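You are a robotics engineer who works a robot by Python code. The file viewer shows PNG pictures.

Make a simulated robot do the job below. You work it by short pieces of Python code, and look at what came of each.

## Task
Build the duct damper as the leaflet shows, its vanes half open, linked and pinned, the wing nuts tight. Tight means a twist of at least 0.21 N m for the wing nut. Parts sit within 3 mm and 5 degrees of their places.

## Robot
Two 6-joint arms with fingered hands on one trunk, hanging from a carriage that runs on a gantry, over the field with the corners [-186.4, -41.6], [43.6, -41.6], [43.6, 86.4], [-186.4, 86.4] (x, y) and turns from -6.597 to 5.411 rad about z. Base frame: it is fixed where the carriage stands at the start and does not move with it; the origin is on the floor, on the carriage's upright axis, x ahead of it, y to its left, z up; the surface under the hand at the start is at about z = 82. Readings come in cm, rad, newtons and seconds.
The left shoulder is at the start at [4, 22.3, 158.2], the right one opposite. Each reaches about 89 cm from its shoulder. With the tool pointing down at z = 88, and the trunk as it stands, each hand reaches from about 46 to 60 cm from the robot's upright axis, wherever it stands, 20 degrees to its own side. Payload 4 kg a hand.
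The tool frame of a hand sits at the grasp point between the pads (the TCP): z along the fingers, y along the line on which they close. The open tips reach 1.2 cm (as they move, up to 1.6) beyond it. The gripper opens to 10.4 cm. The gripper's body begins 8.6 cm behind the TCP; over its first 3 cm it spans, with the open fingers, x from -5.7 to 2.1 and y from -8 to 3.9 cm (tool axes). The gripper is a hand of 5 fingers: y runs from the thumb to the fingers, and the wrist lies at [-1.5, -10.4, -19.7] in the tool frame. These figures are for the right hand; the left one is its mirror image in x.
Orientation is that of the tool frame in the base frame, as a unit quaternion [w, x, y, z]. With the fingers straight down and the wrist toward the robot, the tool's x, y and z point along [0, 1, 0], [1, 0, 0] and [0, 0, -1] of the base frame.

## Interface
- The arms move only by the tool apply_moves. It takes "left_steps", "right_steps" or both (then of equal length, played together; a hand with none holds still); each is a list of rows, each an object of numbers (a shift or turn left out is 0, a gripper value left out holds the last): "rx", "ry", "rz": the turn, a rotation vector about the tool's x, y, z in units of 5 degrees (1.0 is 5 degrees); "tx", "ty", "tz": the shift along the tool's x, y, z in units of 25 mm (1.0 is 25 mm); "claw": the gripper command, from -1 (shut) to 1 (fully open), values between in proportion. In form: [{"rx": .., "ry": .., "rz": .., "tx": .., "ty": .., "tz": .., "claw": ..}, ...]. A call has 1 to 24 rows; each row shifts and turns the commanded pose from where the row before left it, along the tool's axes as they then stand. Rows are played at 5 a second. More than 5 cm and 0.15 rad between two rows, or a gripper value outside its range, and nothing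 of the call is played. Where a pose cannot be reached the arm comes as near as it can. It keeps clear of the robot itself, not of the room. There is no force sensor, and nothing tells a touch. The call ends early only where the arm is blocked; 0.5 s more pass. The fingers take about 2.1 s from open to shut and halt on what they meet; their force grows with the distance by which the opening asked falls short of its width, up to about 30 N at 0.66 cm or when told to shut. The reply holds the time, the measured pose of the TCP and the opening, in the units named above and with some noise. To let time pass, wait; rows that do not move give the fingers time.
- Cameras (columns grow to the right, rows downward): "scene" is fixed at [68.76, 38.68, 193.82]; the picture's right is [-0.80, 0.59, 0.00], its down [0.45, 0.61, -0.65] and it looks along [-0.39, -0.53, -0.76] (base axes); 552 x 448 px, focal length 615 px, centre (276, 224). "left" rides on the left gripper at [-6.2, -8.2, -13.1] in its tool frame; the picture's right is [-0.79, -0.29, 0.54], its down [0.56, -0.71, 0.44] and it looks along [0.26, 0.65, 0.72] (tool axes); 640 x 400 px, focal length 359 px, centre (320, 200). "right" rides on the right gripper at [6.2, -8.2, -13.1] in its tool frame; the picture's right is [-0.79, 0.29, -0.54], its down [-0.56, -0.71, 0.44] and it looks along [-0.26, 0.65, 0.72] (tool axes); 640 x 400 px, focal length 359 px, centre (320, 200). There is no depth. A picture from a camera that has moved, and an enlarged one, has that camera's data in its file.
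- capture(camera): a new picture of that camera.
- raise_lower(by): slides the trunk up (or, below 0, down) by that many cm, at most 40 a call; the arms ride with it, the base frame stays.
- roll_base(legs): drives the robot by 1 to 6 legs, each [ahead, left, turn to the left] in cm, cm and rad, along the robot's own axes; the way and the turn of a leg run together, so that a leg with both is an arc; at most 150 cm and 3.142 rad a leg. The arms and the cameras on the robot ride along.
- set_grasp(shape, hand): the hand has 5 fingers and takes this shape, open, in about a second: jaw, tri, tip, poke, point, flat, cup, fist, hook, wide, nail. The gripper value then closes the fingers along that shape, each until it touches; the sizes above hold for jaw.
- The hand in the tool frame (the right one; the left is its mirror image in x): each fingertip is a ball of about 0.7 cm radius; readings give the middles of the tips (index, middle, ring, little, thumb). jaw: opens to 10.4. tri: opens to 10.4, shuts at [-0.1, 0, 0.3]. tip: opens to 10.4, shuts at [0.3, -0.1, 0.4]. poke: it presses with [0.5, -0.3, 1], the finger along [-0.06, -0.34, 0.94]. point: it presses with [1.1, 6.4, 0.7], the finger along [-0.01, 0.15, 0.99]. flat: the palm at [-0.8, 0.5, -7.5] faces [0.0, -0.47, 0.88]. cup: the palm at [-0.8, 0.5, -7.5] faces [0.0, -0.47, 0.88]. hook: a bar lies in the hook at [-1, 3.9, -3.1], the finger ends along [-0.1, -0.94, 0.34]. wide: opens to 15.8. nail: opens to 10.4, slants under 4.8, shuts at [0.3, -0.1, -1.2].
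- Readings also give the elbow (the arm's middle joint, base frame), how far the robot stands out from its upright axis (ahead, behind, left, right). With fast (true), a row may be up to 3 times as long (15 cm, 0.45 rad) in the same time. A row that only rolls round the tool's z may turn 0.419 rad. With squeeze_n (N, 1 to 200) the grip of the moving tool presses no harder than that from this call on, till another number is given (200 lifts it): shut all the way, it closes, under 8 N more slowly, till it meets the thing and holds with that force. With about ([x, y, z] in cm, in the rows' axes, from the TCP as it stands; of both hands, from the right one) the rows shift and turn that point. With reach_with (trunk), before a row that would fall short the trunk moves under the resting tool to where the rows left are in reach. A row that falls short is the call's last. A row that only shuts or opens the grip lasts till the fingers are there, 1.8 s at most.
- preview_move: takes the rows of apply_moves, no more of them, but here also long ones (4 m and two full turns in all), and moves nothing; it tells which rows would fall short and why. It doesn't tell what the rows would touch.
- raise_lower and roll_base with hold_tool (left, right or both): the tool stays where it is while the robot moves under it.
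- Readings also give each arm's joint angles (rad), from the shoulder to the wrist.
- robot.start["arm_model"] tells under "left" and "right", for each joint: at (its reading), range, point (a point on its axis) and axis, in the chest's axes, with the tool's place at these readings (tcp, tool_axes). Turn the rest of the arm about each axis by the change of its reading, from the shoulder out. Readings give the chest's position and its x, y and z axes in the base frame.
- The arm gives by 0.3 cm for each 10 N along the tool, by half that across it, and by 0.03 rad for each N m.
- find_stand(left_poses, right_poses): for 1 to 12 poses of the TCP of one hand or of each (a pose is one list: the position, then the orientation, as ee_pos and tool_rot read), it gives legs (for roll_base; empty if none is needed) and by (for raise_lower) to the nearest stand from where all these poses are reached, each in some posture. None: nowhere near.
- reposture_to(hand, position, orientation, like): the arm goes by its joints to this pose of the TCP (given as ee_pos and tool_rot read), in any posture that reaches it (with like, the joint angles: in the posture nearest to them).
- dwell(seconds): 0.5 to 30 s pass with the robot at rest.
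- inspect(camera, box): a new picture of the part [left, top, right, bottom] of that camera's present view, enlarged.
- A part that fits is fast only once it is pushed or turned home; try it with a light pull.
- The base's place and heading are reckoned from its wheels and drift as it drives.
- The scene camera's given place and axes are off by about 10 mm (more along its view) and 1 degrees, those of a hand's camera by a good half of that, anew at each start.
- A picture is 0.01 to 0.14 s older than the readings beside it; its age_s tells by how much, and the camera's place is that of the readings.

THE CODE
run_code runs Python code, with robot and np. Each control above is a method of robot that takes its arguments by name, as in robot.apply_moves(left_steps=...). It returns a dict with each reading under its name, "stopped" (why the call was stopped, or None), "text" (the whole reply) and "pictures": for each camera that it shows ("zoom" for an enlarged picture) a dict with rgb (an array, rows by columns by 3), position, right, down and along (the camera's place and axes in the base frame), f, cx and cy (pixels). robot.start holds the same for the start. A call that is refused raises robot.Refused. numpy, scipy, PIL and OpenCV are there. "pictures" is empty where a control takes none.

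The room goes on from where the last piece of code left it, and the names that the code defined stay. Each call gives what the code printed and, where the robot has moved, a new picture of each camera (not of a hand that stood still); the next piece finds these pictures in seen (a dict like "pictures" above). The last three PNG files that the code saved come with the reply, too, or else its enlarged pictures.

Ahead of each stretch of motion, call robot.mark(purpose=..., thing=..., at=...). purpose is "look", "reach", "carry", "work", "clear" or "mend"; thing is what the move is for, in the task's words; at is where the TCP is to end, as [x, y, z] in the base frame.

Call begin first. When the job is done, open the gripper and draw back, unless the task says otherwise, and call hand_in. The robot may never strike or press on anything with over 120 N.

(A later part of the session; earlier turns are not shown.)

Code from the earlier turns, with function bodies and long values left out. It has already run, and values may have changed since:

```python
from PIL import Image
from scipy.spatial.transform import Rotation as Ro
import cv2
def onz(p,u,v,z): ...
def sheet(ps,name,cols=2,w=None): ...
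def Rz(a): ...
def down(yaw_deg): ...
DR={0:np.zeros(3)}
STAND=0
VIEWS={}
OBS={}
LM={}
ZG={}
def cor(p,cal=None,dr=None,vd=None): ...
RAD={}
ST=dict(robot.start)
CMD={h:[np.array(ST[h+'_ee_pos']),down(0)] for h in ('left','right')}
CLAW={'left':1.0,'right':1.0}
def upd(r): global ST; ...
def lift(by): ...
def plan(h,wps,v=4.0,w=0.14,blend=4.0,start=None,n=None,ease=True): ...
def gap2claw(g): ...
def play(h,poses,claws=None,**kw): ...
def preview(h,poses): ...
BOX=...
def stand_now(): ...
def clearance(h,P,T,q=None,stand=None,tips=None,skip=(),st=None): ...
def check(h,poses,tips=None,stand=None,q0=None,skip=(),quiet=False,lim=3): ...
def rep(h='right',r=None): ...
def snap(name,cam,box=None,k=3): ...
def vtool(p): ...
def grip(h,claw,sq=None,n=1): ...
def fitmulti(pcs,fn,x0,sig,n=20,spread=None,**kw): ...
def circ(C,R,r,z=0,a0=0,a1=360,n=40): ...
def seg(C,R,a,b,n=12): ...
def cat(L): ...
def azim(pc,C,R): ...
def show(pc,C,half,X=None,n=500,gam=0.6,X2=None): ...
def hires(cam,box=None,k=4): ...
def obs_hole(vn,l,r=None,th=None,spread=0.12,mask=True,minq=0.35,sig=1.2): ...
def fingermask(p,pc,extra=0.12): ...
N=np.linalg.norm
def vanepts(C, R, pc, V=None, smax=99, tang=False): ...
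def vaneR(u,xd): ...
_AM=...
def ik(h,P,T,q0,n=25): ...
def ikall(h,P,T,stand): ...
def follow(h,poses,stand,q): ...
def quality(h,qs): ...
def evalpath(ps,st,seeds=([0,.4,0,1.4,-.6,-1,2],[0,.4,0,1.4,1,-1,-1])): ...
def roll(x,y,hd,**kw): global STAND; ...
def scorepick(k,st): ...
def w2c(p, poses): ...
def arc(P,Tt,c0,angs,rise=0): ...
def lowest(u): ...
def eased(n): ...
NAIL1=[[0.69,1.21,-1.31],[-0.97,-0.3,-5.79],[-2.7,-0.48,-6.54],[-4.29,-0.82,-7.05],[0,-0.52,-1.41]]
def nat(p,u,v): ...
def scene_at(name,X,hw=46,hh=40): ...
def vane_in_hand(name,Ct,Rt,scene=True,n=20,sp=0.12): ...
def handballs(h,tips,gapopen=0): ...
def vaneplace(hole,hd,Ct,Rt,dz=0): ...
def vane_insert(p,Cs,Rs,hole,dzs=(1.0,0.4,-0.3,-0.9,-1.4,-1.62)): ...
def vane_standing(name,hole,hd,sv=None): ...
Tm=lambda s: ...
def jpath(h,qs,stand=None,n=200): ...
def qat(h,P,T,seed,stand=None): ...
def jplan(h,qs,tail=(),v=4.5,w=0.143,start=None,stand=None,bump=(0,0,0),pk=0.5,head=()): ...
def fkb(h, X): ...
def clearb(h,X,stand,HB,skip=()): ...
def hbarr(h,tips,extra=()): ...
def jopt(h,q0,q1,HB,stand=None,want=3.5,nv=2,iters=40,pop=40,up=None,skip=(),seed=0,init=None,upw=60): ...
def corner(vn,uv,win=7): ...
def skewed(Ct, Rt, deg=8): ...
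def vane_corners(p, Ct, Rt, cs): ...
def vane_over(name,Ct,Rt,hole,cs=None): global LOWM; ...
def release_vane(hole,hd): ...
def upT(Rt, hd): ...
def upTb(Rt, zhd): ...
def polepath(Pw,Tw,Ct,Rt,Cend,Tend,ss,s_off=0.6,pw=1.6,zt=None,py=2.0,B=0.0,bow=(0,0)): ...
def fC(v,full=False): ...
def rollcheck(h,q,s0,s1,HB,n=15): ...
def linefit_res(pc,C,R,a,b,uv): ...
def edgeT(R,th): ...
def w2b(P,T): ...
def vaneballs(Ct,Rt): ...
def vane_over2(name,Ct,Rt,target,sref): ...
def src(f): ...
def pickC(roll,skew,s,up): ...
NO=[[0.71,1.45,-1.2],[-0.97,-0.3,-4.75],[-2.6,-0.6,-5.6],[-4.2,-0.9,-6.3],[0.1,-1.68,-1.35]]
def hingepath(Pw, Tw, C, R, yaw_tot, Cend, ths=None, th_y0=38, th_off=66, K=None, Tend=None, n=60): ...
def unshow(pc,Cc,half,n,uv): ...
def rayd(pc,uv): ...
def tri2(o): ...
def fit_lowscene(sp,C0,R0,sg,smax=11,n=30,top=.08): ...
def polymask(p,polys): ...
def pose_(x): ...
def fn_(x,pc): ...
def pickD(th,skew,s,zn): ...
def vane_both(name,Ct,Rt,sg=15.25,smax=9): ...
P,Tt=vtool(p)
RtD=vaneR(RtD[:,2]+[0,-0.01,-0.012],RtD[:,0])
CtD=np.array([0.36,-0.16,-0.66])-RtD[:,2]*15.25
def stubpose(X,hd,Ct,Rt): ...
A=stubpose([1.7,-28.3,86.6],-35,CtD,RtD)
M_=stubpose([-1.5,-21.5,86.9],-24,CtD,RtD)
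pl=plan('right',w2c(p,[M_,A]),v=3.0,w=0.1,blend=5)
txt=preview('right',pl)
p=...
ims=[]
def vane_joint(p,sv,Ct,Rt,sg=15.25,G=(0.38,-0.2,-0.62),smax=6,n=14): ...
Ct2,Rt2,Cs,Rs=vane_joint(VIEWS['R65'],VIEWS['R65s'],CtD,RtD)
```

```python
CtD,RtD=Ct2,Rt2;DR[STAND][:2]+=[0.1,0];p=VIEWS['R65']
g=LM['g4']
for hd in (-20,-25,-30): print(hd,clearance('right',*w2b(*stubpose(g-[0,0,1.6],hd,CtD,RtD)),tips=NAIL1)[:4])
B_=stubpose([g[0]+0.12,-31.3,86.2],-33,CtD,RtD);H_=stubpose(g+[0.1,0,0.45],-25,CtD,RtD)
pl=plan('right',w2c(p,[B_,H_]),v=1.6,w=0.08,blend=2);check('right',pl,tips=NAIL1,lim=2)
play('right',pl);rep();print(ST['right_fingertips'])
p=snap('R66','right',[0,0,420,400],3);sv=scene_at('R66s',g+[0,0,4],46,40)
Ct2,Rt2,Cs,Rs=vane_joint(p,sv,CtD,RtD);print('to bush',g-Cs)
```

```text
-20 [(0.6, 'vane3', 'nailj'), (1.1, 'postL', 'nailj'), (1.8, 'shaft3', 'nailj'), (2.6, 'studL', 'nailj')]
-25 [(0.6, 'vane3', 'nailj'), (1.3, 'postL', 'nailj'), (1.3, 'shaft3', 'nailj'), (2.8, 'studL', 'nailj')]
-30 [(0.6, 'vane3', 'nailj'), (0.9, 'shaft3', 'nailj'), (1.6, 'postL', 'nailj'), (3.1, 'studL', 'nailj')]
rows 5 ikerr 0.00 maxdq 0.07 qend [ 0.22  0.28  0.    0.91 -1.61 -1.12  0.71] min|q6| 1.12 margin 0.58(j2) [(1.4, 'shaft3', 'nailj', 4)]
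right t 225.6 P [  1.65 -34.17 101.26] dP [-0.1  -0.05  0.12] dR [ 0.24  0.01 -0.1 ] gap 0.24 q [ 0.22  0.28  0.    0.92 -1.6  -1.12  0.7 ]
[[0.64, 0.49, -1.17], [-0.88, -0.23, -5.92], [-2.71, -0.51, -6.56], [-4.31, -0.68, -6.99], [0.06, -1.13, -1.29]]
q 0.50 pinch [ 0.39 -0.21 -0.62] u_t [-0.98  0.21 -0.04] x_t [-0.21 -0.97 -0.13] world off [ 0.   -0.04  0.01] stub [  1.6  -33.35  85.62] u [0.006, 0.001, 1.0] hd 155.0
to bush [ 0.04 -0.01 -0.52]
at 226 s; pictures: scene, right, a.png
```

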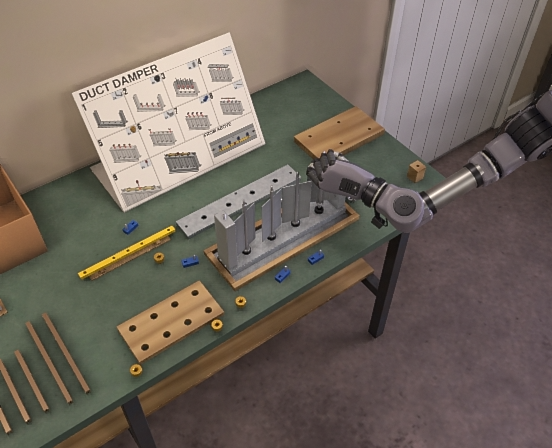

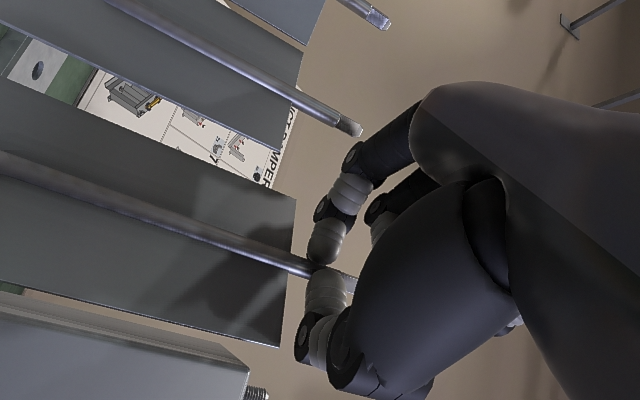

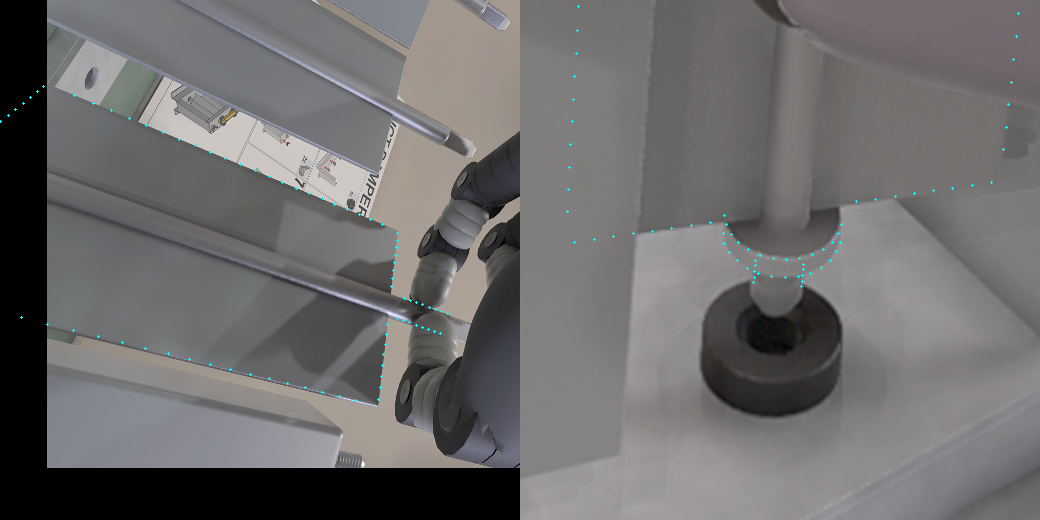

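```python
ins=vane_insert(p,Cs,vaneR([0.002,0,1],Rs[:,0]),'h4',dzs=(0.2,-0.25,-0.8,-1.3,-1.6))
play('right',ins);rep();print(ST['right_fingertips'])
p=snap('R67','right',[0,0,420,400],3);sv=scene_at('R67s',g+[0,0,4],46,40)
Ct2,Rt2,Cs,Rs=vane_joint(p,sv,Ct2,Rt2);print('to bush',g-Cs)
```

```text
right t 226.8 P [  1.66 -34.1   99.11] dP [-0.1   0.03  0.09] dR [ 0.16  0.07 -0.17] gap 0.24 q [ 0.25  0.27  0.    0.81 -1.65 -1.12  0.79]
[[0.64, 0.49, -1.17], [-0.88, -0.23, -5.92], [-2.71, -0.51, -6.56], [-4.31, -0.68, -6.99], [0.06, -1.13, -1.29]]
q 0.49 pinch [ 0.37 -0.22 -0.62] u_t [-0.98  0.21 -0.04] x_t [-0.21 -0.97 -0.12] world off [-0.01 -0.04  0.01] stub [  1.53 -33.36  83.49] u [0.009, 0.005, 1.0] hd 155.0
to bush [ 0.11 -0.01  1.61]
at 227 s; pictures: scene, right, a.png
```

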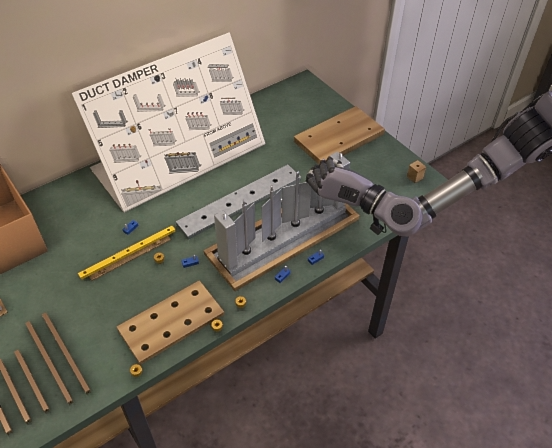

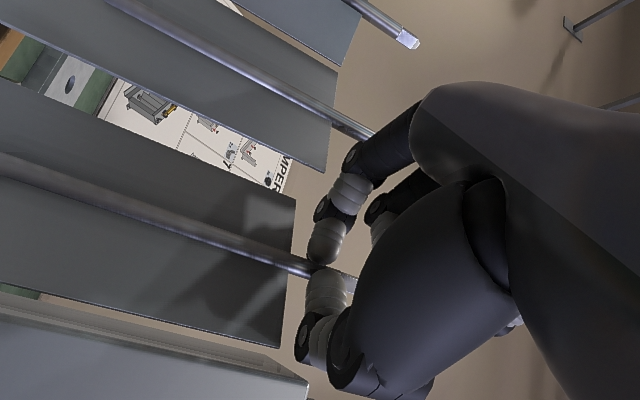

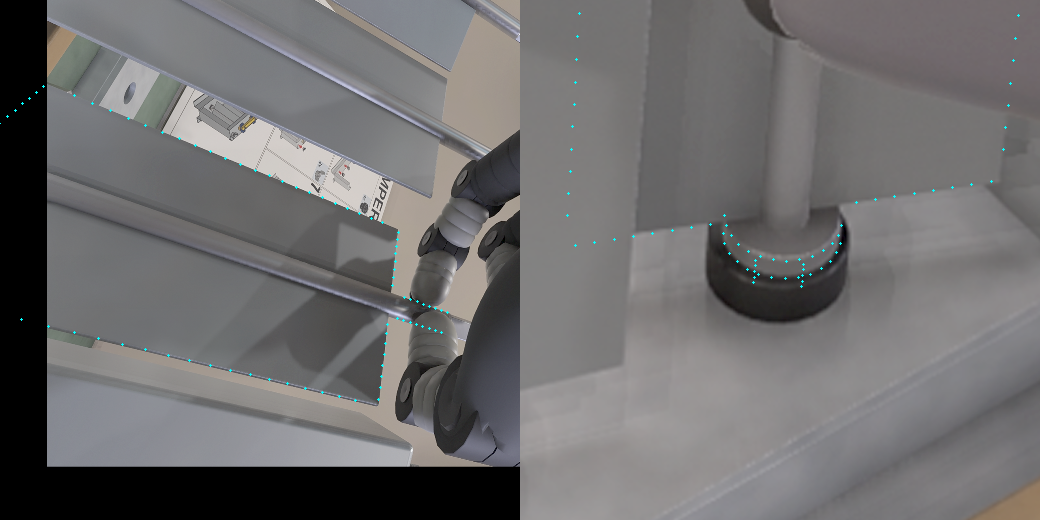

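```python
g=LM['g4'];hd=155;c_,s_=abs(np.cos(np.radians(hd)))*3.45,abs(np.sin(np.radians(hd)))*3.45+0.2
BOX['vane4']=(g-[c_,s_,0],g+[c_,s_,12.4]);BOX['shaft4']=(g-[.4,.4,0],g+[.4,.4,16.2])
lf=hires('scene',[70,30,270,215],6)
# rectify the leaflet
s_l=np.array([[(x-70)*6,(y-30)*6] for x,y in [(72,92),(229,32),(265,146),(124,209)]],np.float32)
M=cv2.getPerspectiveTransform(s_l,np.array([[0,0],[1400,0],[1400,1000],[0,1000]],np.float32))
Image.fromarray(cv2.warpPerspective(lf['rgb'],M,(1400,1000),flags=cv2.INTER_CUBIC)).save('a.png')
```

```text
at 227 s; pictures: a.png
```

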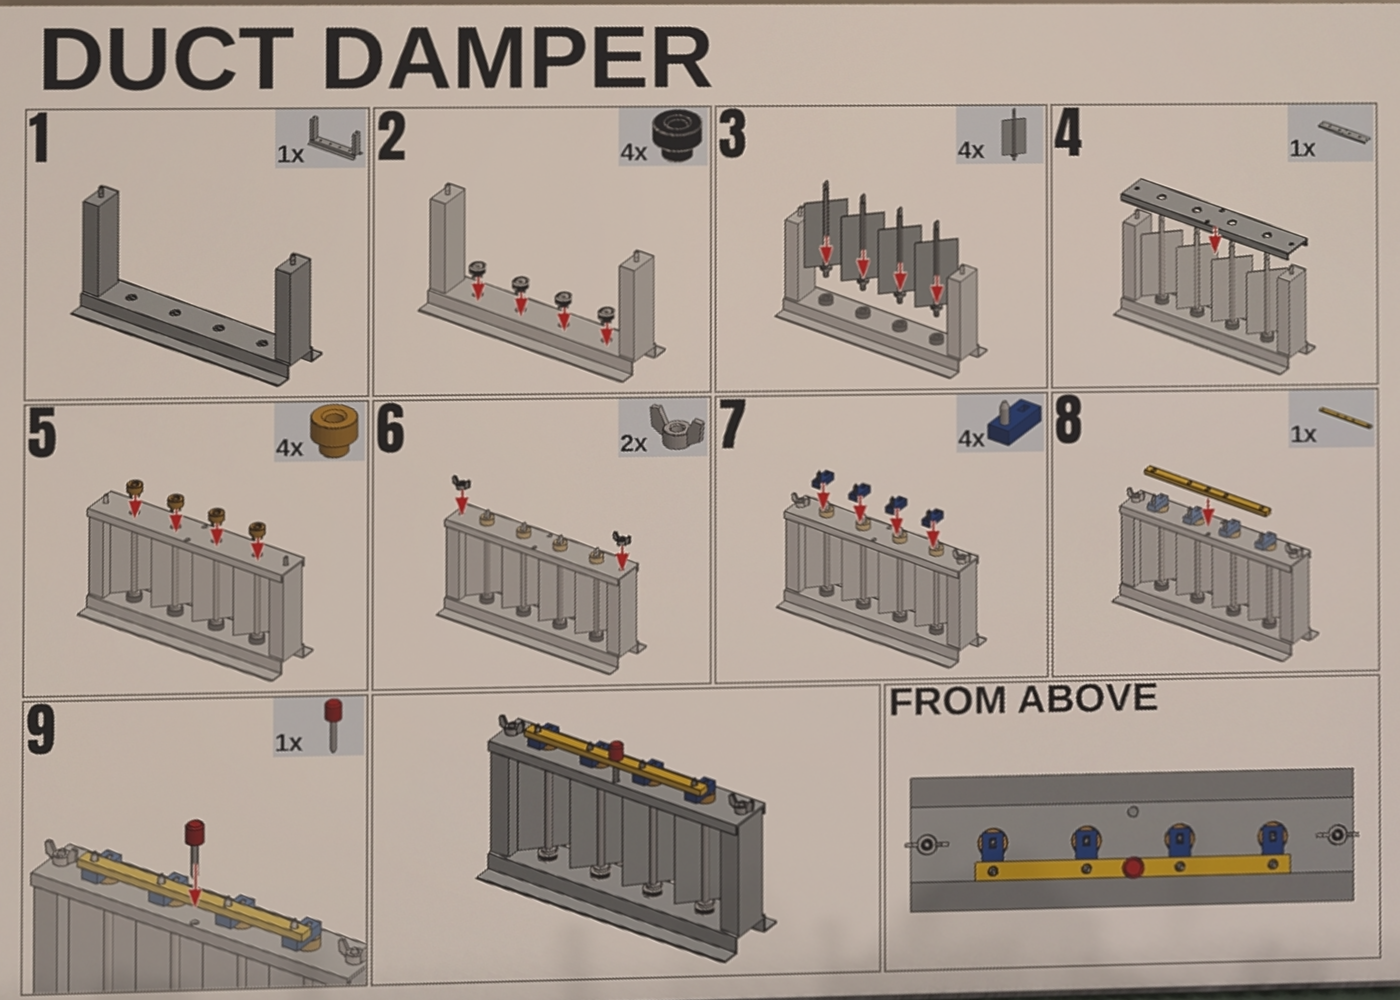

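```python
def evalp(ps,st,h='right'):
    best=(-9,None)
    for q in ikall(h,*ps[0],st):
        qs,em=follow(h,ps,st,q)
        if em<0.3 and quality(h,qs)>best[0]: best=(round(float(quality(h,qs)),2),qs)
    return best
SEEDS=([0,.4,0,1.4,-.6,-1,2],[0,.4,0,1.4,1,-1,-1],[0,.4,0,1.4,2.2,-1,-2.2])
for yaw in (90,-90):
    T=down(yaw);ps=[(np.array(a),T) for a in ([14.1,-48.4,83.3],[14.1,-48.4,93],[14.1,-46,105],[12.1,-33.4,104],[12.1,-33.4,98.7])]
    for z in (142.35,150):
        print('yaw',yaw,'z',z)
        for y in (26,15,5,-5,-15,-25): print(y,[evalpath(ps,(x,y,-0.04,z),SEEDS)[0] for x in (-44,-35,-25,-15,-5,5)])
```

```text
yaw 90 z 142.35
26 [-9, -9, -9, -9, -9, -9]
15 [-9, -9, -9, -9, -9, -9]
5 [-9, -9, -9, -9, -9, -9]
-5 [-9, -9, 0.15, -9, -9, -9]
-15 [-9, -9, -9, -9, -9, -9]
-25 [-9, -9, -9, -9, -9, -9]
yaw 90 z 150
26 [-9, -9, -9, -9, -9, -9]
15 [-9, -9, -9, -9, -9, -9]
5 [-9, -9, -9, -9, -9, -9]
-5 [-9, -9, -9, 0.29, -9, -9]
-15 [-9, -9, 0.04, 0.06, 0.02, -9]
-25 [-9, -9, -0.23, -9, -9, -9]
yaw -90 z 142.35
26 [-9, -9, -9, -9, -9, -9]
15 [-9, -9, 0.05, -9, -9, -9]
5 [-9, 0.12, 0.07, 0.05, -9, -9]
-5 [-9, -0.15, -9, -9, -9, -9]
-15 [-9, -9, -9, -9, -9, -9]
-25 [-9, -9, -9, -9, -9, -9]
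yaw -90 z 150
26 [-9, -9, -9, -9, -9, -9]
15 [-9, -9, -9, 0.26, -9, -9]
5 [-9, -9, 0.12, 0.13, 0.15, -9]
-5 [-9, -0.22, -0.2, -9, -9, -9]
-15 [-9, -9, -9, -9, -9, -9]
-25 [-9, -9, -9, -9, -9, -9]
at 227 s; pictures: none, as the robot has not moved
```

```python
import time
def best_q(P,T,st,h='right'):
    x,y,hd,z=st;Rb=Rz(hd);P1=Rb.T@(np.array(P)-[x,y,z]);T1=Rb.T@T;best=(-9,None)
    for seed in SEEDS:
        q,e=ik(h,P1,T1,seed,25)
        if e<0.05 and q[5]<0:
            s=quality(h,q[None])
            if s>best[0]: best=(round(float(s),2),q)
    return best
print(_AM['right'][5].round(2), robot.start['text'][:1500] if 'text' in robot.start else '')
T=down(90);t0=time.time()
for nm,P_,zs in (('pick',[14.1,-48.4,83.3],(135,142,150)),('place',[12.1,-33.4,100],(150,158,166))):
    for z in zs:
        print(nm,z)
        for y in (15,5,-5,-15,-25): print('  ',y,[best_q(P_,T,(x,y,-0.04,z))[0] for x in (-44,-35,-25,-15,-5,5)])
print(time.time()-t0)
```

```text
[[-1.15  2.97]
 [-0.4   2.57]
 [ 0.03  2.51]
 [-2.86  2.86]
 [-2.01  2.01]
 [-3.    3.  ]] clock: 0.0
left_ee_pos: [59.33, 42.59, 114.37]
left_tool_rot: [-0.001, 0.706, 0.708, -0.001]
left_finger_gap: 10.33
left_shape: jaw
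left_fingertips: [[-1.03, 5.82, 0.25], [1.06, 5.9, 0.37], [3.12, 5.88, 0.04], [5.51, 5.49, -1.78], [-0.01, -5.88, 0.19]]
left_joint angles: [0.374, 0.379, 0.0, 1.433, 0.396, -1.171, -0.054]
left_elbow: [18.43, 34.96, 129.39]
right_ee_pos: [35.82, -44.17, 114.35]
right_tool_rot: [0.001, 0.707, 0.707, 0.0]
right_finger_gap: 10.35
right_shape: jaw
right_fingertips: [[1.02, 5.82, 0.29], [-1.01, 5.82, 0.47], [-3.06, 5.87, 0.05], [-5.53, 5.42, -1.82], [0.11, -5.84, 0.23]]
right_joint angles: [-0.745, 1.175, 0.0, 2.107, 0.286, -0.625, 0.934]
right_elbow: [-2.83, -54.32, 146.32]
trunk travel left (down, up): [-75.5, 4.5]
robot x, y, heading: [-0.06, 0.2, 0.002]
stands out: [66.8, 10.1, 48.7, 61.9]
chest position: [0.05, 0.01, 158.21]
chest axes: [[1.0, 0.0, 0.0], [0.0, 1.0, 0.0], [0.0, 0.0, 1.0]]
pick 135
   15 [-9, -9, -9, 0.18, 0.46, 0.43]
   5 [-9, -9, 0.26, 0.46, 0.56, -9]
   -5 [-9, 0.31, 0.31, 0.58, 0.43, -9]
   -15 [-9, 0.28, 0.29, 0.49, 0.37, -9]
   -25 [0.2, 0.25, 0.22, 0.28, 0.24, 0.12]
pick 142
   15 [-9, -9, -9, -9, -9, 0.49]
   5 [-9, -9, -9, 0.43, 0.66, 0.44]
   -5 [-9, -9, 0.4, 0.52, 0.67, 0.29]
   -15 [-9, 0.4, 0.4, 0.5, 0.6, 0.31]
   -25 [-9, 0.23, 0.27, 0.33, 0.4, 0.36]
pick 150
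   15 [-9, -9, -9, -9, -9, -9]
   5 [-9, -9, -9, -9, 0.49, 0.64]
   -5 [-9, -9, -9, 0.57, 0.69, 0.58]
   -15 [-9, -9, 0.43, 0.51, 0.59, 0.51]
   -25 [-9, -9, 0.25, 0.28, 0.32, 0.36]
place 150
   15 [-9, 0.27, 0.31, 0.66, 0.15, -9]
   5 [-9, 0.24, 0.34, 0.58, 0.22, -9]
   -5 [0.31, 0.22, 0.25, 0.4, 0.21, 0.0]
   -15 [0.14, 0.14, 0.14, 0.15, 0.14, 0.03]
   -25 [-0.05, -0.11, -0.19, -9, -9, -9]
place 158
   15 [-9, -9, 0.38, 0.54, 0.62, 0.24]
   5 [-9, 0.42, 0.4, 0.57, 0.55, 0.19]
   -5 [-9, 0.34, 0.37, 0.47, 0.47, 0.26]
   -15 [-9, 0.14, 0.15, 0.16, 0.19, 0.21]
   -25 [-9, -0.06, -0.12, -0.19, -9, -9]
place 166
   15 [-9, -9, -9, 0.55, 0.69, 0.57]
   5 [-9, -9, 0.52, 0.59, 0.73, 0.46]
   -5 [-9, -9, 0.36, 0.42, 0.49, 0.43]
   -15 [-9, 0.14, 0.15, 0.16, 0.18, 0.2]
   -25 [-9, -0.02, -0.06, -0.11, -0.14, -0.15]
5.805944442749023
at 227 s; pictures: none, as the robot has not moved
```

```python
def yawrange(P,st,h='right',mq=0.12,y0=None,Tf=None,off=np.zeros(3)):
    Tf=Tf or down;x,y,hd,z=st;Rb=Rz(hd);best=(0,0,0)
    for y0_ in ((0,-60,60) if y0 is None else (y0,)):
        s,q=best_q(np.array(P)-Tf(y0_)@off,Tf(y0_),st,h)
        if s<mq: continue
        lim=[]
        for sg in (-1,1):
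            qq=q;a=y0_
            for i in range(40):
                T=Tf(a+10*sg);qn,e=ik(h,Rb.T@(np.array(P)-T@off-[x,y,z]),Rb.T@T,qq,15)
                if e>0.05 or quality(h,qn[None])<mq or np.abs(qn-qq).max()>0.7: break
                qq=qn;a+=10*sg
            lim.append(a)
        if lim[1]-lim[0]>best[0]: best=(lim[1]-lim[0],*lim)
        break
    return best[1:]
for z in (148,155,162):
    for st in [(-15,0),(-10,0),(-10,8),(-5,5),(0,0),(0,8),(-20,5),(-25,0)]:
        s=(*st,-0.04,z)
        print(z,st,'sR',yawrange([27.5,-33.4,100],s),'sL',yawrange([-3.3,-33.4,100],s),'y1',yawrange([56.4,-22,84],s),'y2',yawrange([39.3,-43.8,84],s),'c4',yawrange([10.2,-23.6,83.3],s))
```

```text
148 (-15, 0) sR (-30, 90) sL (0, 0) y1 (0, 0) y2 (-60, 20) c4 (20, 130)
148 (-10, 0) sR (-30, 100) sL (0, 0) y1 (0, 0) y2 (-90, 40) c4 (20, 130)
148 (-10, 8) sR (-110, 100) sL (0, 0) y1 (0, 0) y2 (-70, 10) c4 (-30, 130)
148 (-5, 5) sR (-100, 110) sL (0, 0) y1 (0, 0) y2 (-110, 40) c4 (-10, 140)
148 (0, 0) sR (-30, 110) sL (0, 0) y1 (0, 0) y2 (-150, 90) c4 (20, 140)
148 (0, 8) sR (-100, 40) sL (0, 0) y1 (-10, 40) y2 (-130, 50) c4 (0, 150)
148 (-20, 5) sR (-90, 90) sL (-110, -40) y1 (0, 0) y2 (0, 0) c4 (-10, 130)
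148 (-25, 0) sR (-30, 100) sL (-30, 120) y1 (0, 0) y2 (0, 0) c4 (20, 140)
155 (-15, 0) sR (-30, 110) sL (0, 0) y1 (0, 0) y2 (0, 0) c4 (20, 140)
155 (-10, 0) sR (-30, 100) sL (0, 0) y1 (0, 0) y2 (0, 0) c4 (20, 140)
155 (-10, 8) sR (-130, 110) sL (0, 0) y1 (0, 0) y2 (0, 0) c4 (-10, 150)
155 (-5, 5) sR (-120, 110) sL (0, 0) y1 (0, 0) y2 (-50, 0) c4 (0, 160)
155 (0, 0) sR (-30, 110) sL (0, 0) y1 (0, 0) y2 (-100, 40) c4 (10, 140)
155 (0, 8) sR (-120, 120) sL (0, 0) y1 (0, 0) y2 (-80, 10) c4 (-60, -30)
155 (-20, 5) sR (-150, 110) sL (-130, 130) y1 (0, 0) y2 (0, 0) c4 (-10, 150)
155 (-25, 0) sR (-30, 90) sL (-40, 120) y1 (0, 0) y2 (0, 0) c4 (20, 120)
162 (-15, 0) sR (-40, 130) sL (-50, 140) y1 (0, 0) y2 (0, 0) c4 (10, 110)
162 (-10, 0) sR (-40, 140) sL (-60, -40) y1 (0, 0) y2 (0, 0) c4 (10, 140)
162 (-10, 8) sR (-170, 140) sL (-160, -40) y1 (0, 0) y2 (0, 0) c4 (-60, -30)
162 (-5, 5) sR (-150, 130) sL (0, 0) y1 (0, 0) y2 (0, 0) c4 (10, 150)
162 (0, 0) sR (-40, 120) sL (0, 0) y1 (0, 0) y2 (0, 0) c4 (20, 150)
162 (0, 8) sR (-150, 130) sL (0, 0) y1 (0, 0) y2 (0, 0) c4 (-70, -30)
162 (-20, 5) sR (-110, 70) sL (-150, 140) y1 (0, 0) y2 (0, 0) c4 (10, 70)
162 (-25, 0) sR (-40, 60) sL (-40, 130) y1 (0, 0) y2 (0, 0) c4 (20, 60)
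at 227 s; pictures: none, as the robot has not moved
```

```python
T=down(90);ps=[(np.array(a),T) for a in ([14.1,-48.4,83.3],[14.1,-48.4,93],[14.1,-48.4,105],[12.1,-40,104.5],[12.1,-33.4,103.5],[12.1,-33.4,98.7])]
for z in (148,150,152):
    print('z',z)
    for y in (6,3,0,-3,-6): print('  ',y,[evalpath(ps,(x,y,-0.04,z),SEEDS)[0] for x in (-17,-14,-11,-8,-5)])
print(evalpath(ps,(-11,0,-0.04,150),SEEDS)[1])
```

```text
z 148
   6 [-9, -9, -9, -9, -9]
   3 [-9, 0.37, -9, -9, -9]
   0 [0.38, 0.31, -9, -9, -9]
   -3 [0.33, 0.26, -9, -9, -9]
   -6 [0.29, 0.21, -9, -9, -9]
z 150
   6 [-9, -9, -9, -9, -9]
   3 [-9, -9, -9, -9, -9]
   0 [0.21, 0.36, 0.29, -9, -9]
   -3 [0.38, 0.31, 0.24, -9, -9]
   -6 [0.34, 0.27, 0.2, -9, -9]
z 152
   6 [-9, -9, -9, -9, -9]
   3 [-9, -9, -9, -9, -9]
   0 [-9, 0.15, 0.35, -9, -9]
   -3 [0.24, 0.36, 0.3, 0.24, -9]
   -6 [0.35, 0.32, 0.26, 0.2, -9]
[[ 0.04  0.61  0.    0.96  1.28 -1.44 -2.16]
 [-0.23  0.85  0.    1.47  1.52 -1.41 -1.85]
 [-0.62  1.49  0.    1.79  2.12 -0.98 -1.8 ]
 [-0.8   1.61  0.    2.07  2.04 -0.66 -1.6 ]
 [-0.57  1.07  0.    2.22  1.47 -1.11 -1.24]
 [-0.48  0.8   0.    2.09  1.33 -1.3  -1.37]]
at 227 s; pictures: none, as the robot has not moved
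```

```python
P0,T0=CMD['right'];back=-T0[:,2]*[1,1,0];back/=N(back);back=Rz(np.radians(8))@back
robot.mark(purpose='clear',thing='vane',at=[round(float(a),1) for a in P0+back*6+[0,0,2]])
pl=plan('right',[(P0+back*1.5+[0,0,0.4],T0),(P0+back*6+[0,0,2],T0)],v=2.2)
NH=[[0.7,1.15,-1.2]]+NO[1:4]+[[0.1,-1.45,-1.35]]
check('right',pl,tips=NH,lim=2);print(back)
play('right',[(P0+[0,0,-0.06],T0)]);grip('right',gap2claw(1.25));print(ST['right_fingertips'])
play('right',pl);rep()
lift(7.1);rep()
sv=scene_at('S68',np.array([12,-33.4,93]),69,56);ims=[]
VS={}
for k,hd in ((1,18),(2,15),(3,160),(4,155)):
    Cq,Rq,im=vane_standing('S68','h%d'%k,hd,sv);ims.append(im);VS[k]=(Cq,Rq)
sheet(ims,'a.png',cols=4)
```

```text
rows 5 ikerr 0.01 maxdq 0.04 qend [ 0.23  0.17  0.    0.94 -1.68 -1.18  0.67] min|q6| 1.13 margin 0.57(j2) [(0.6, 'vane4', 'nailj', 0), (0.7, 'vane3', 'nailj', 0), (0.9, 'shaft4', 'tip0', 0), (1.3, 'postL', 'nailj', 0)]
[0.17 0.99 0.  ]
[[0.72, 1.17, -1.15], [-0.92, -0.33, -5.39], [-2.71, -0.6, -6.14], [-4.15, -0.82, -6.54], [-0.1, -1.45, -1.41]]
right t 230.0 P [  2.68 -28.14 101.22] dP [-0.1   0.07  0.2 ] dR [ 0.32  0.15 -0.12] gap 1.21 q [ 0.22  0.17  0.    0.96 -1.67 -1.18  0.65]
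right t 231.4 P [  2.64 -28.29 108.3 ] dP [-0.14 -0.08  0.17] dR [ 0.36  0.16 -0.09] gap 1.21 q [ 0.22  0.17  0.    0.95 -1.67 -1.18  0.65]
h1 q 0.83 dz -0.19 top off [-0.37 -0.26] hd 18.2
h2 q 0.80 dz 0.01 top off [0.02 0.15] hd 15.3
h3 q 0.86 dz -0.02 top off [-0.08 -0.11] hd 161.9
h4 q 0.64 dz -0.02 top off [-0.21 -0.04] hd 154.9
at 231 s; pictures: scene, right, left, a.png
```

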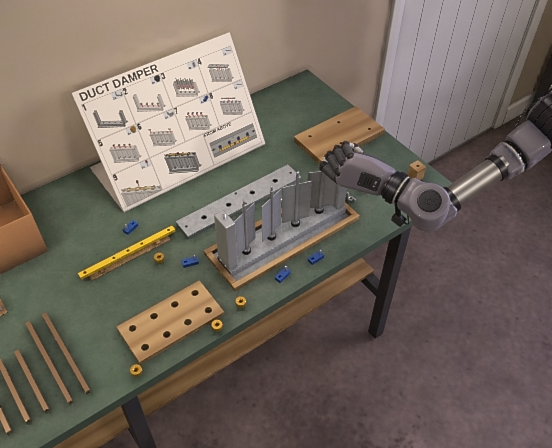

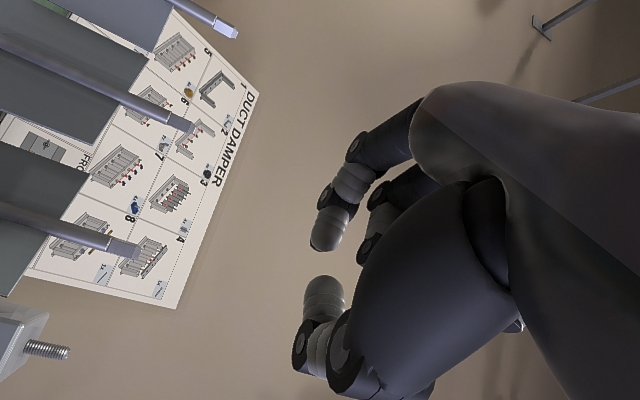

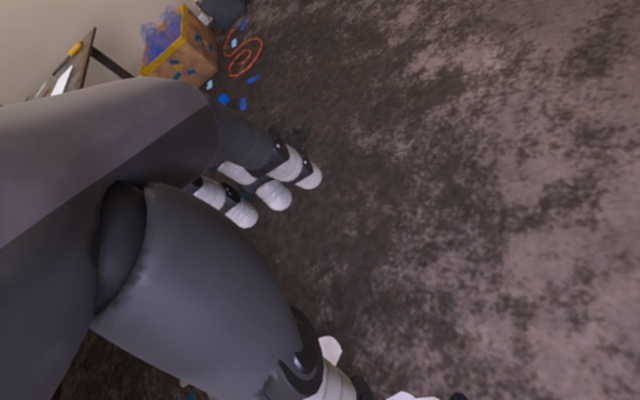

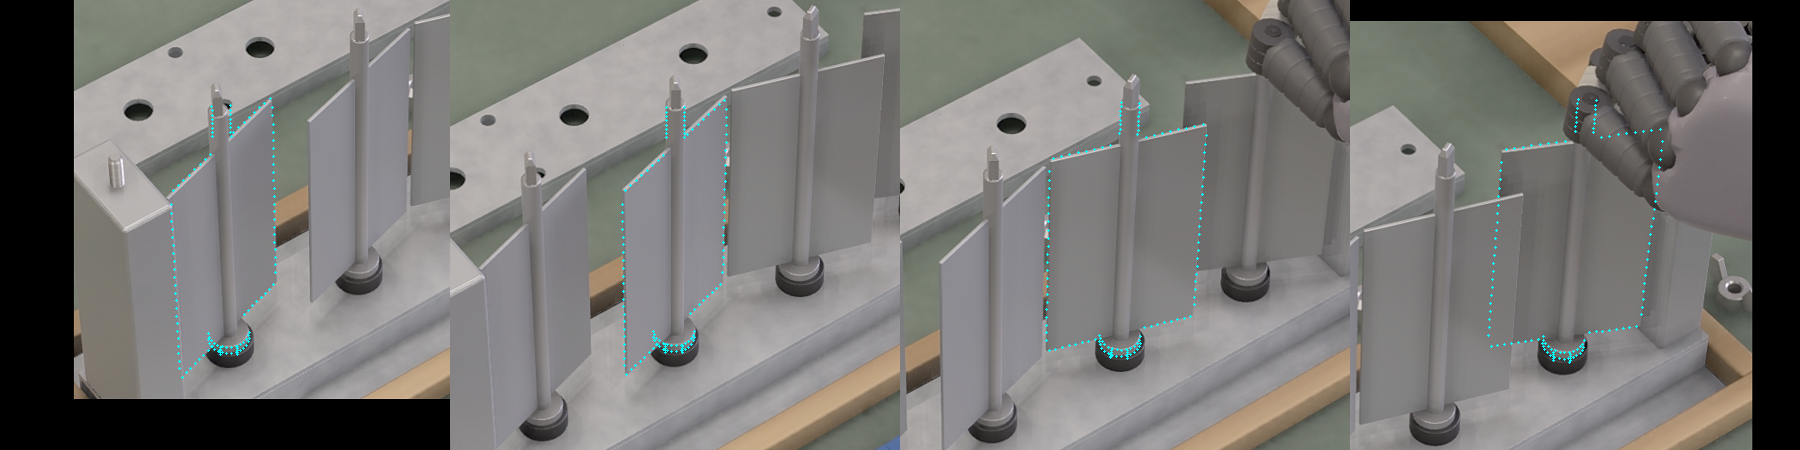

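```python
p=snap('R68','right',[0,0,280,400],5)
JAW=[[1.1,5.8,0.3],[-1,5.9,0.4],[-3.1,5.9,0],[-5.5,5.5,-1.8],[0,-6,0.2]]
s0=stand_now();s1=(-15,0,s0[2],s0[3]);print(s0)
Pt=w2b(np.array([14.1,-48.4,105.5]),down(90));Prel=Pt[0]-[s1[0]-s0[0],s1[1]-s0[1],0]
qe=qat('right',Prel,Pt[1],[-0.8,1.61,0,2.07,2.04,-0.66,-1.6]);print(qe,Prel)
print(rollcheck('right',qe,s0,s1,hbarr('right',JAW)))
Q=jopt('right',ST['right_joint angles'],qe,hbarr('right',NO),want=5)
pl=jplan('right',Q,tail=[(Prel,Pt[1])]);check('right',pl,tips=NO,lim=6);print(preview('right',pl)[:200])
a=nat(p,0,290);Image.fromarray(p['rgb'][int(a[1]):,:600]).save('a.png')
```

```text
(-44.14, 25.8, np.float64(-0.042113010570306954), 149.48)
[-0.3   1.23  0.    1.74  1.85 -1.3  -1.63] [-15.02 -22.84 105.5 ]
[12.1 10.2  8.2  6.6  5.8  6.1  5.8  4.2  3.3  3.2  3.7  4.4  5.9  7.5  9. ]
jopt cost 22.6 min slack 0.6 path [[3.0, -28.0, 108.0], [1.0, -28.0, 108.0], [0.0, -28.0, 108.0], [-0.0, -29.0, 106.0], [-1.0, -28.0, 103.0], [-5.0, -26.0, 101.0], [-11.0, -24.0, 102.0]]
rows 19 ikerr 0.01 maxdq 0.23 qend [-0.3   1.23  0.    1.74  1.85 -1.3  -1.63] min|q6| 0.94 margin 0.57(j2) [(5.7, 'postL', 'tip4', 11)]
every row is in reach
right fingertips at the last pose, as now bent (base frame): [[-15.8, -21.7, 106.9], [-14.1, -23.2, 110.4], [-12.5, -23.6, 111.3], [-10.9, -23.9, 111.9], [-15.1, -24.3, 107.0]]
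at 231 s; pictures: scene, a.png
```

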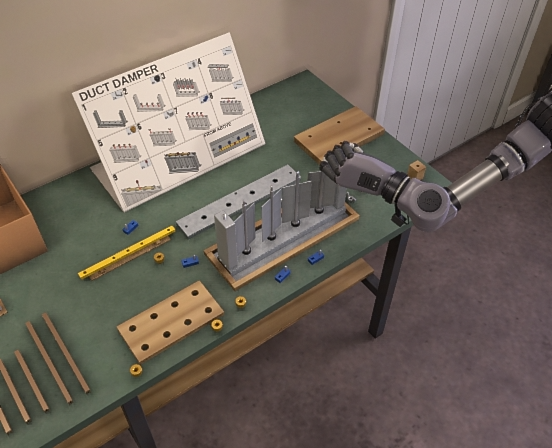

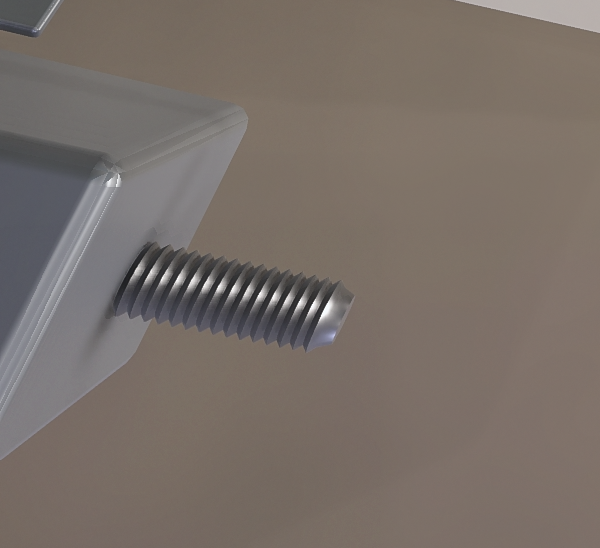

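```python
robot.mark(purpose='reach',thing='top rail',at=[14.1,-48.6,83.3])
play('right',pl);rep()
upd(robot.set_grasp(shape='jaw',hand='right'));CLAW['right']=1.0
roll(-15,0,stand_now()[2]);rep()
p=snap('R69','right',[0,0,460,400],4)
Image.fromarray(p['rgb']).resize((1380,1200)).save('a.png')
```

```text
right t 235.6 P [-15.09 -22.74 105.62] dP [-0.07  0.1   0.12] dR [ 0.21 -0.35 -0.31] gap 1.21 q [-0.32  1.25  0.    1.74  1.88 -1.28 -1.63]
stand 5 [-15.11  -0.    -0.04 149.45] [-15.03, -0.17, -0.041]
right t 239.3 P [ 14.08 -48.7  105.65] dP [ 0.09 -0.05  0.15] dR [ 0.16 -0.33 -0.42] gap 10.13 q [-0.32  1.25  0.    1.74  1.88 -1.28 -1.63]
at 239 s; pictures: scene, right, left, a.png
```

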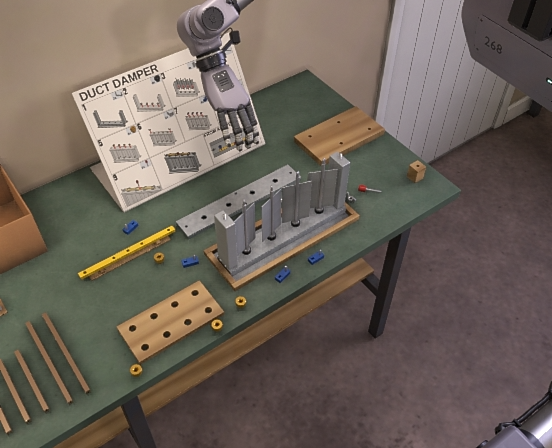

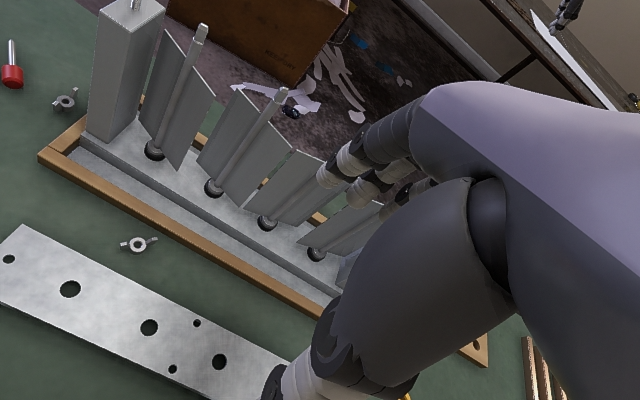

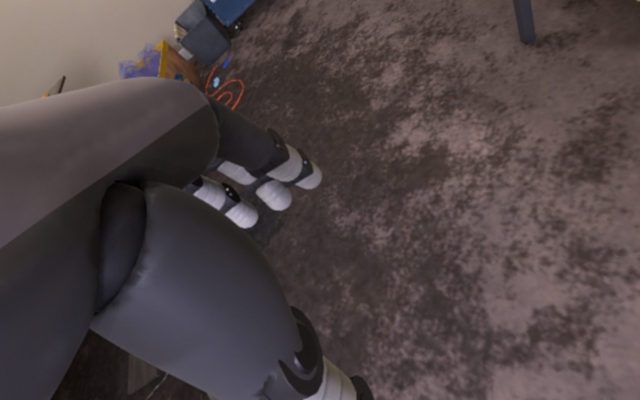

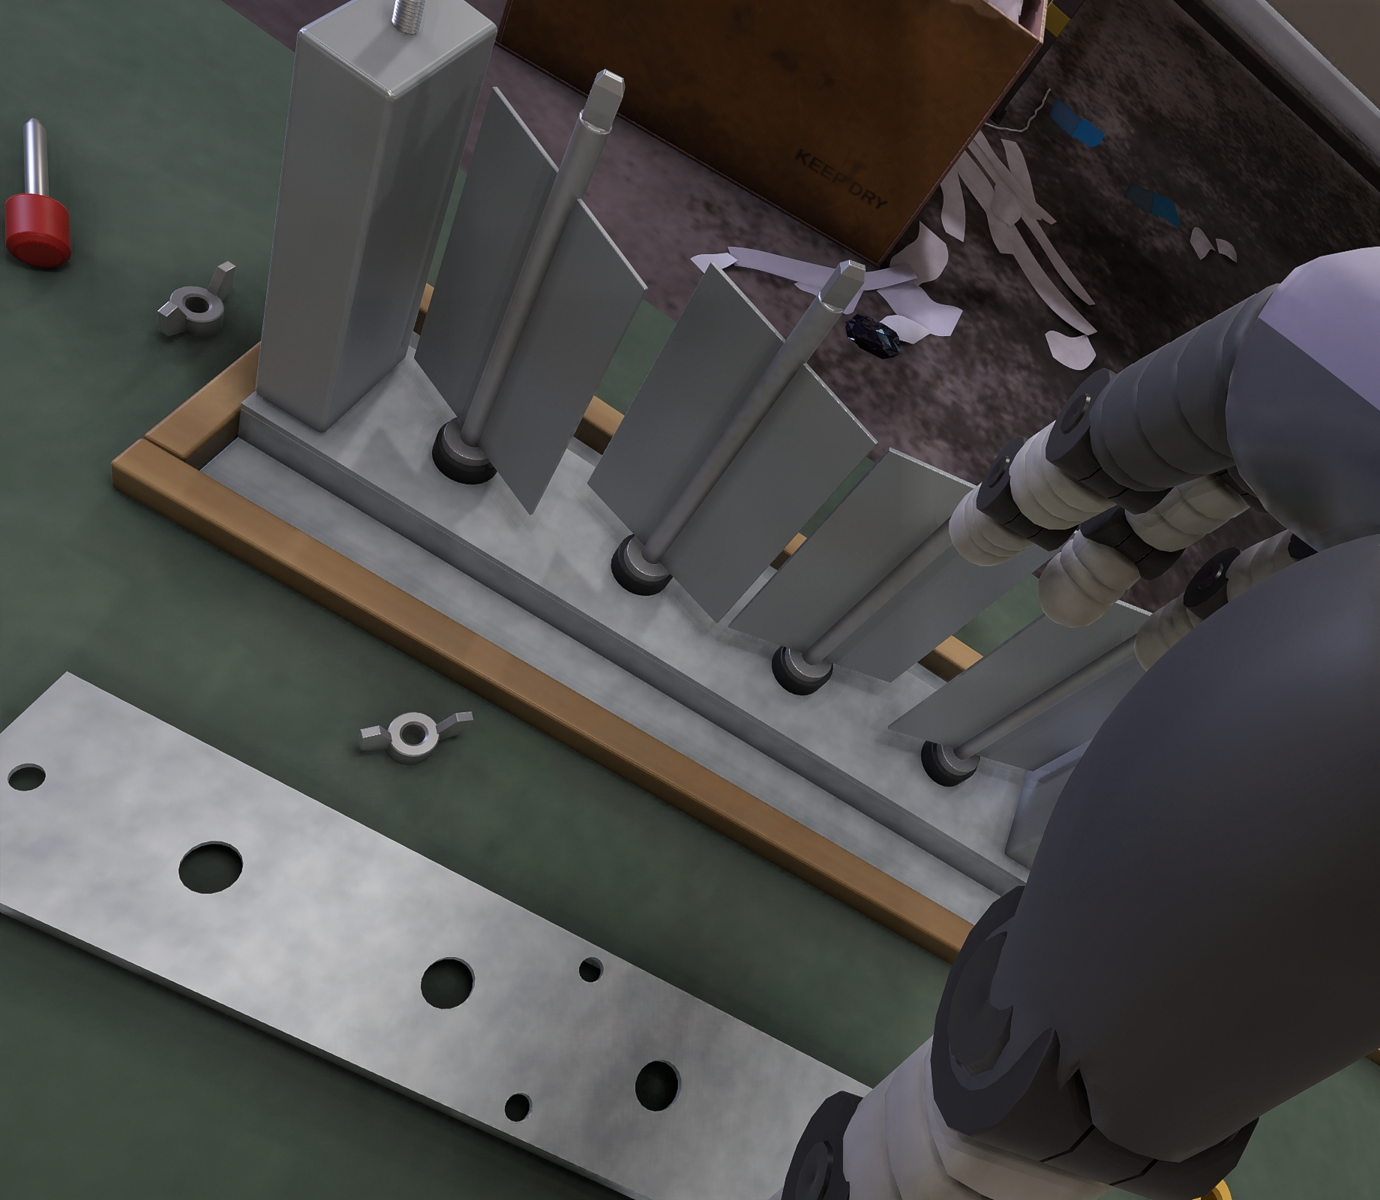

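```python
LM['t7']=np.array([-1.27,-48.41,83.33]);RAD['t7']=RAD['t0'];ZG['t7']=ZG.get('t0')
print(RAD['t0'],RAD['t5'],RAD['t1'],ZG.get('t0'))
sv=snap('S69','scene',[165,140,365,290],6)
T_=[obs_hole('R69',l,spread=0.15) for l in ['t2','t3','t4','t5','t6','t7']]+[obs_hole('S69',l) for l in ['t0','t1','t2','t3','t4','t5','t7']]
sheet(T_,'a.png',cols=7)
sp=cor(sv)
for l in ['t0','t1','t2','t3','t4','t5','t7']:
    if ('S69',l) in OBS: print(l,onz(sp,OBS['S69',l][0]-.5,OBS['S69',l][1]-.5,83.33)-LM[l])
Image.fromarray(sv['rgb']).save('b.png')
```

```text
0.36 0.35 0.7 t
t0 [-0.02 -0.05  0.  ]
t1 [-0.   -0.04  0.  ]
t2 [-0.01 -0.03  0.01]
t3 [-0.   -0.04  0.  ]
t4 [-0.01 -0.04  0.  ]
t5 [ 0.01 -0.04  0.  ]
t7 [-0.01 -0.04  0.  ]
at 239 s; pictures: a.png, b.png
```

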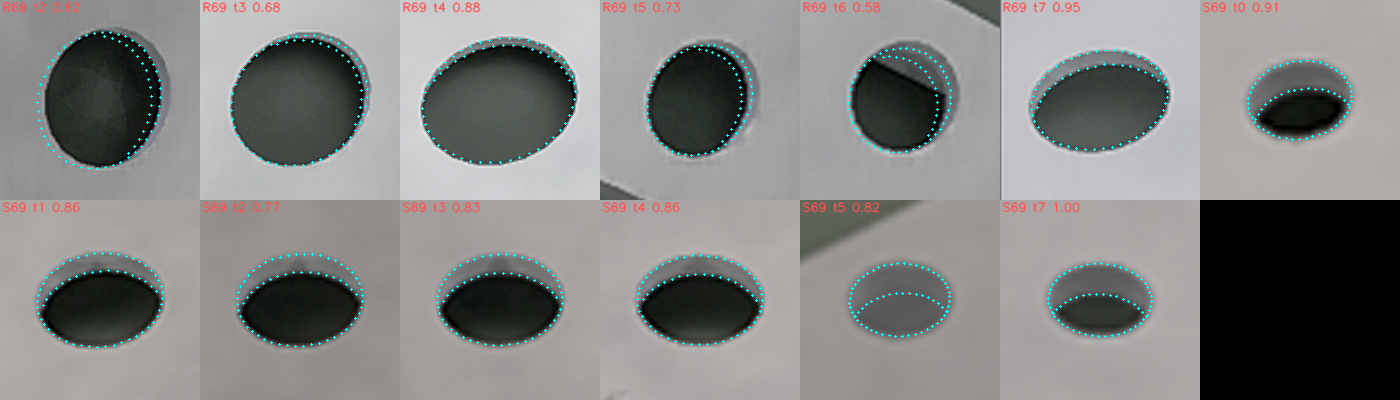

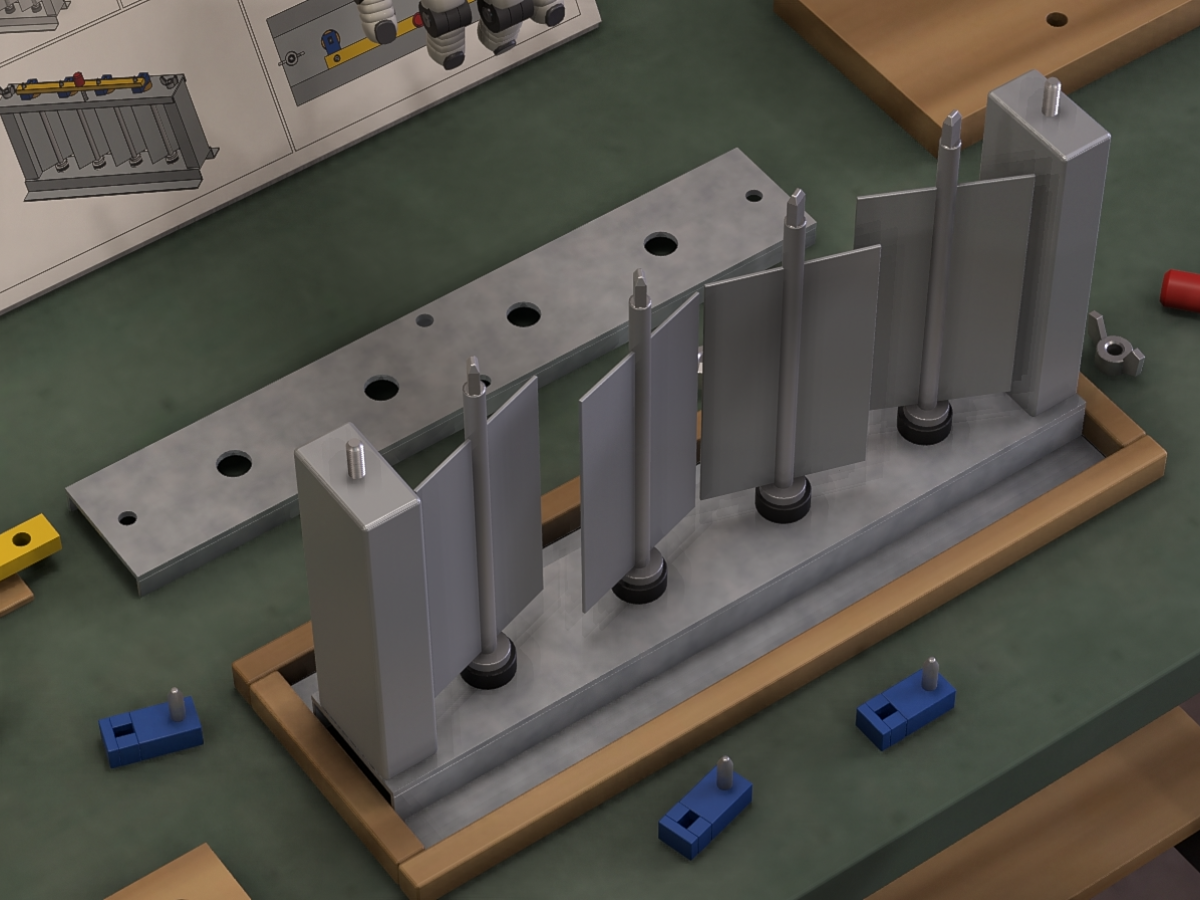

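```python
RM=dict(hw=2.85,hl=16.6,th=0.3,H=1.3)
RH=[(15.405,0,0.36),(10.5,0,0.7),(3.5,0,0.7),(-3.5,0,0.7),(-10.5,0,0.7),(-15.405,0,0.36),(0,-2.1,0.35),(0,2.1,0.35)]
def railpts(C,R,pc,m=None,holes=True):
    m=m or RM;L=[];d=R.T@(pc['position']-C)
    if holes:
      for x,y,r in RH:
        c=C+R@[x,y,0];a=azim(pc,c,R);L+=[circ(c,R,r,0,a-180,a+180,28 if r>.5 else 16),circ(c,R,r,-m['th'],a+125,a+235,8 if r>.5 else 4)]
    for s in (-1,1):
        L.append(seg(C,R,[-m['hl'],s*m['hw'],0],[m['hl'],s*m['hw'],0],50));L.append(seg(C,R,[s*m['hl'],-m['hw'],0],[s*m['hl'],m['hw'],0],12))
    s=np.sign(d[1]);L.append(seg(C,R,[-m['hl'],s*m['hw'],-m['H']],[m['hl'],s*m['hw'],-m['H']],40))
    return cat(L)
def handmask(p,pc):
    poly=np.array([[425,75],[640,100],[640,400],[255,400],[262,360],[305,345],[312,300],[350,265],[378,205],[345,205],[312,185],[320,160],[355,120]],np.float32);fm=fingermask(p,pc)
    def m(uv):
        un=(uv[:,0]-pc['cx'])/pc['f']*358.9+320;vn=(uv[:,1]-pc['cy'])/pc['f']*358.9+200;H,W=pc['rgb'].shape[:2]
        return np.array([cv2.pointPolygonTest(poly,(float(a),float(b_)),False)>0 for a,b_ in zip(un,vn)])|fm(uv)|(uv[:,0]<2)|(uv[:,1]<2)|(uv[:,0]>W-3)|(uv[:,1]>H-3)
    return m
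RC=np.array([14.13,-48.415,83.33]);p=VIEWS['R69'];pc=cor(p);sp=cor(VIEWS['S69'])
def fn(x,c):
    m=dict(hw=x[3],hl=x[4],th=x[5],H=x[6]);return railpts(RC+(np.r_[x[:2],x[7]] if c is pc else np.r_[x[8:10],0]),Rz(x[2]) if c is pc else np.eye(3),c,m)
x,q,sd=fitmulti([pc,sp],fn,[0,0,0,2.85,16.6,0.3,1.3,0,0,0],[.3,.3,.005,.1,.1,.05,.1,.08,.05,.05],n=12,spread=[.1,.1,0,0,0,0,0,0,0,0],masks=[handmask(p,pc),None],gmin=0.005,ws=(8,5,3,3))
print(x,q,np.degrees(x[2]))
RM=dict(hw=x[3],hl=x[4],th=x[5],H=x[6]);xr69=x.copy()
ims=[show(pc,RC+[-5,0,0],10,fn(x,pc)[0],700)]
sheet(ims,'a.png',cols=1)
ims=[]
for k in (1,2,3,4):
    X=LM['g%d'%k]+[0,0,17.75-1.61]
    for vn in ('S69','R69','R68'):
        c=cor(VIEWS[vn]);im=show(c,X,1.2,np.array([X,X-[0,0,1.4]]),240) if (X-c['position'])@c['along']>3 else np.zeros((240,240,3),np.uint8);ims.append(im)
for l in ('sR','sL'):
    for vn in ('S69','R69','R68'):
        c=cor(VIEWS[vn]);X=LM[l];ims.append(show(c,X,1.2,np.array([X,X-[0,0,1.7]]),240) if (X-c['position'])@c['along']>3 else np.zeros((240,240,3),np.uint8))
sheet(ims,'b.png',cols=6)
```

```text
[ 0.02  0.17  0.    2.86 16.65  0.3   1.18  0.04 -0.   -0.01] 0.5914948453608248 0.12183233795363775
at 239 s; pictures: a.png, b.png
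```

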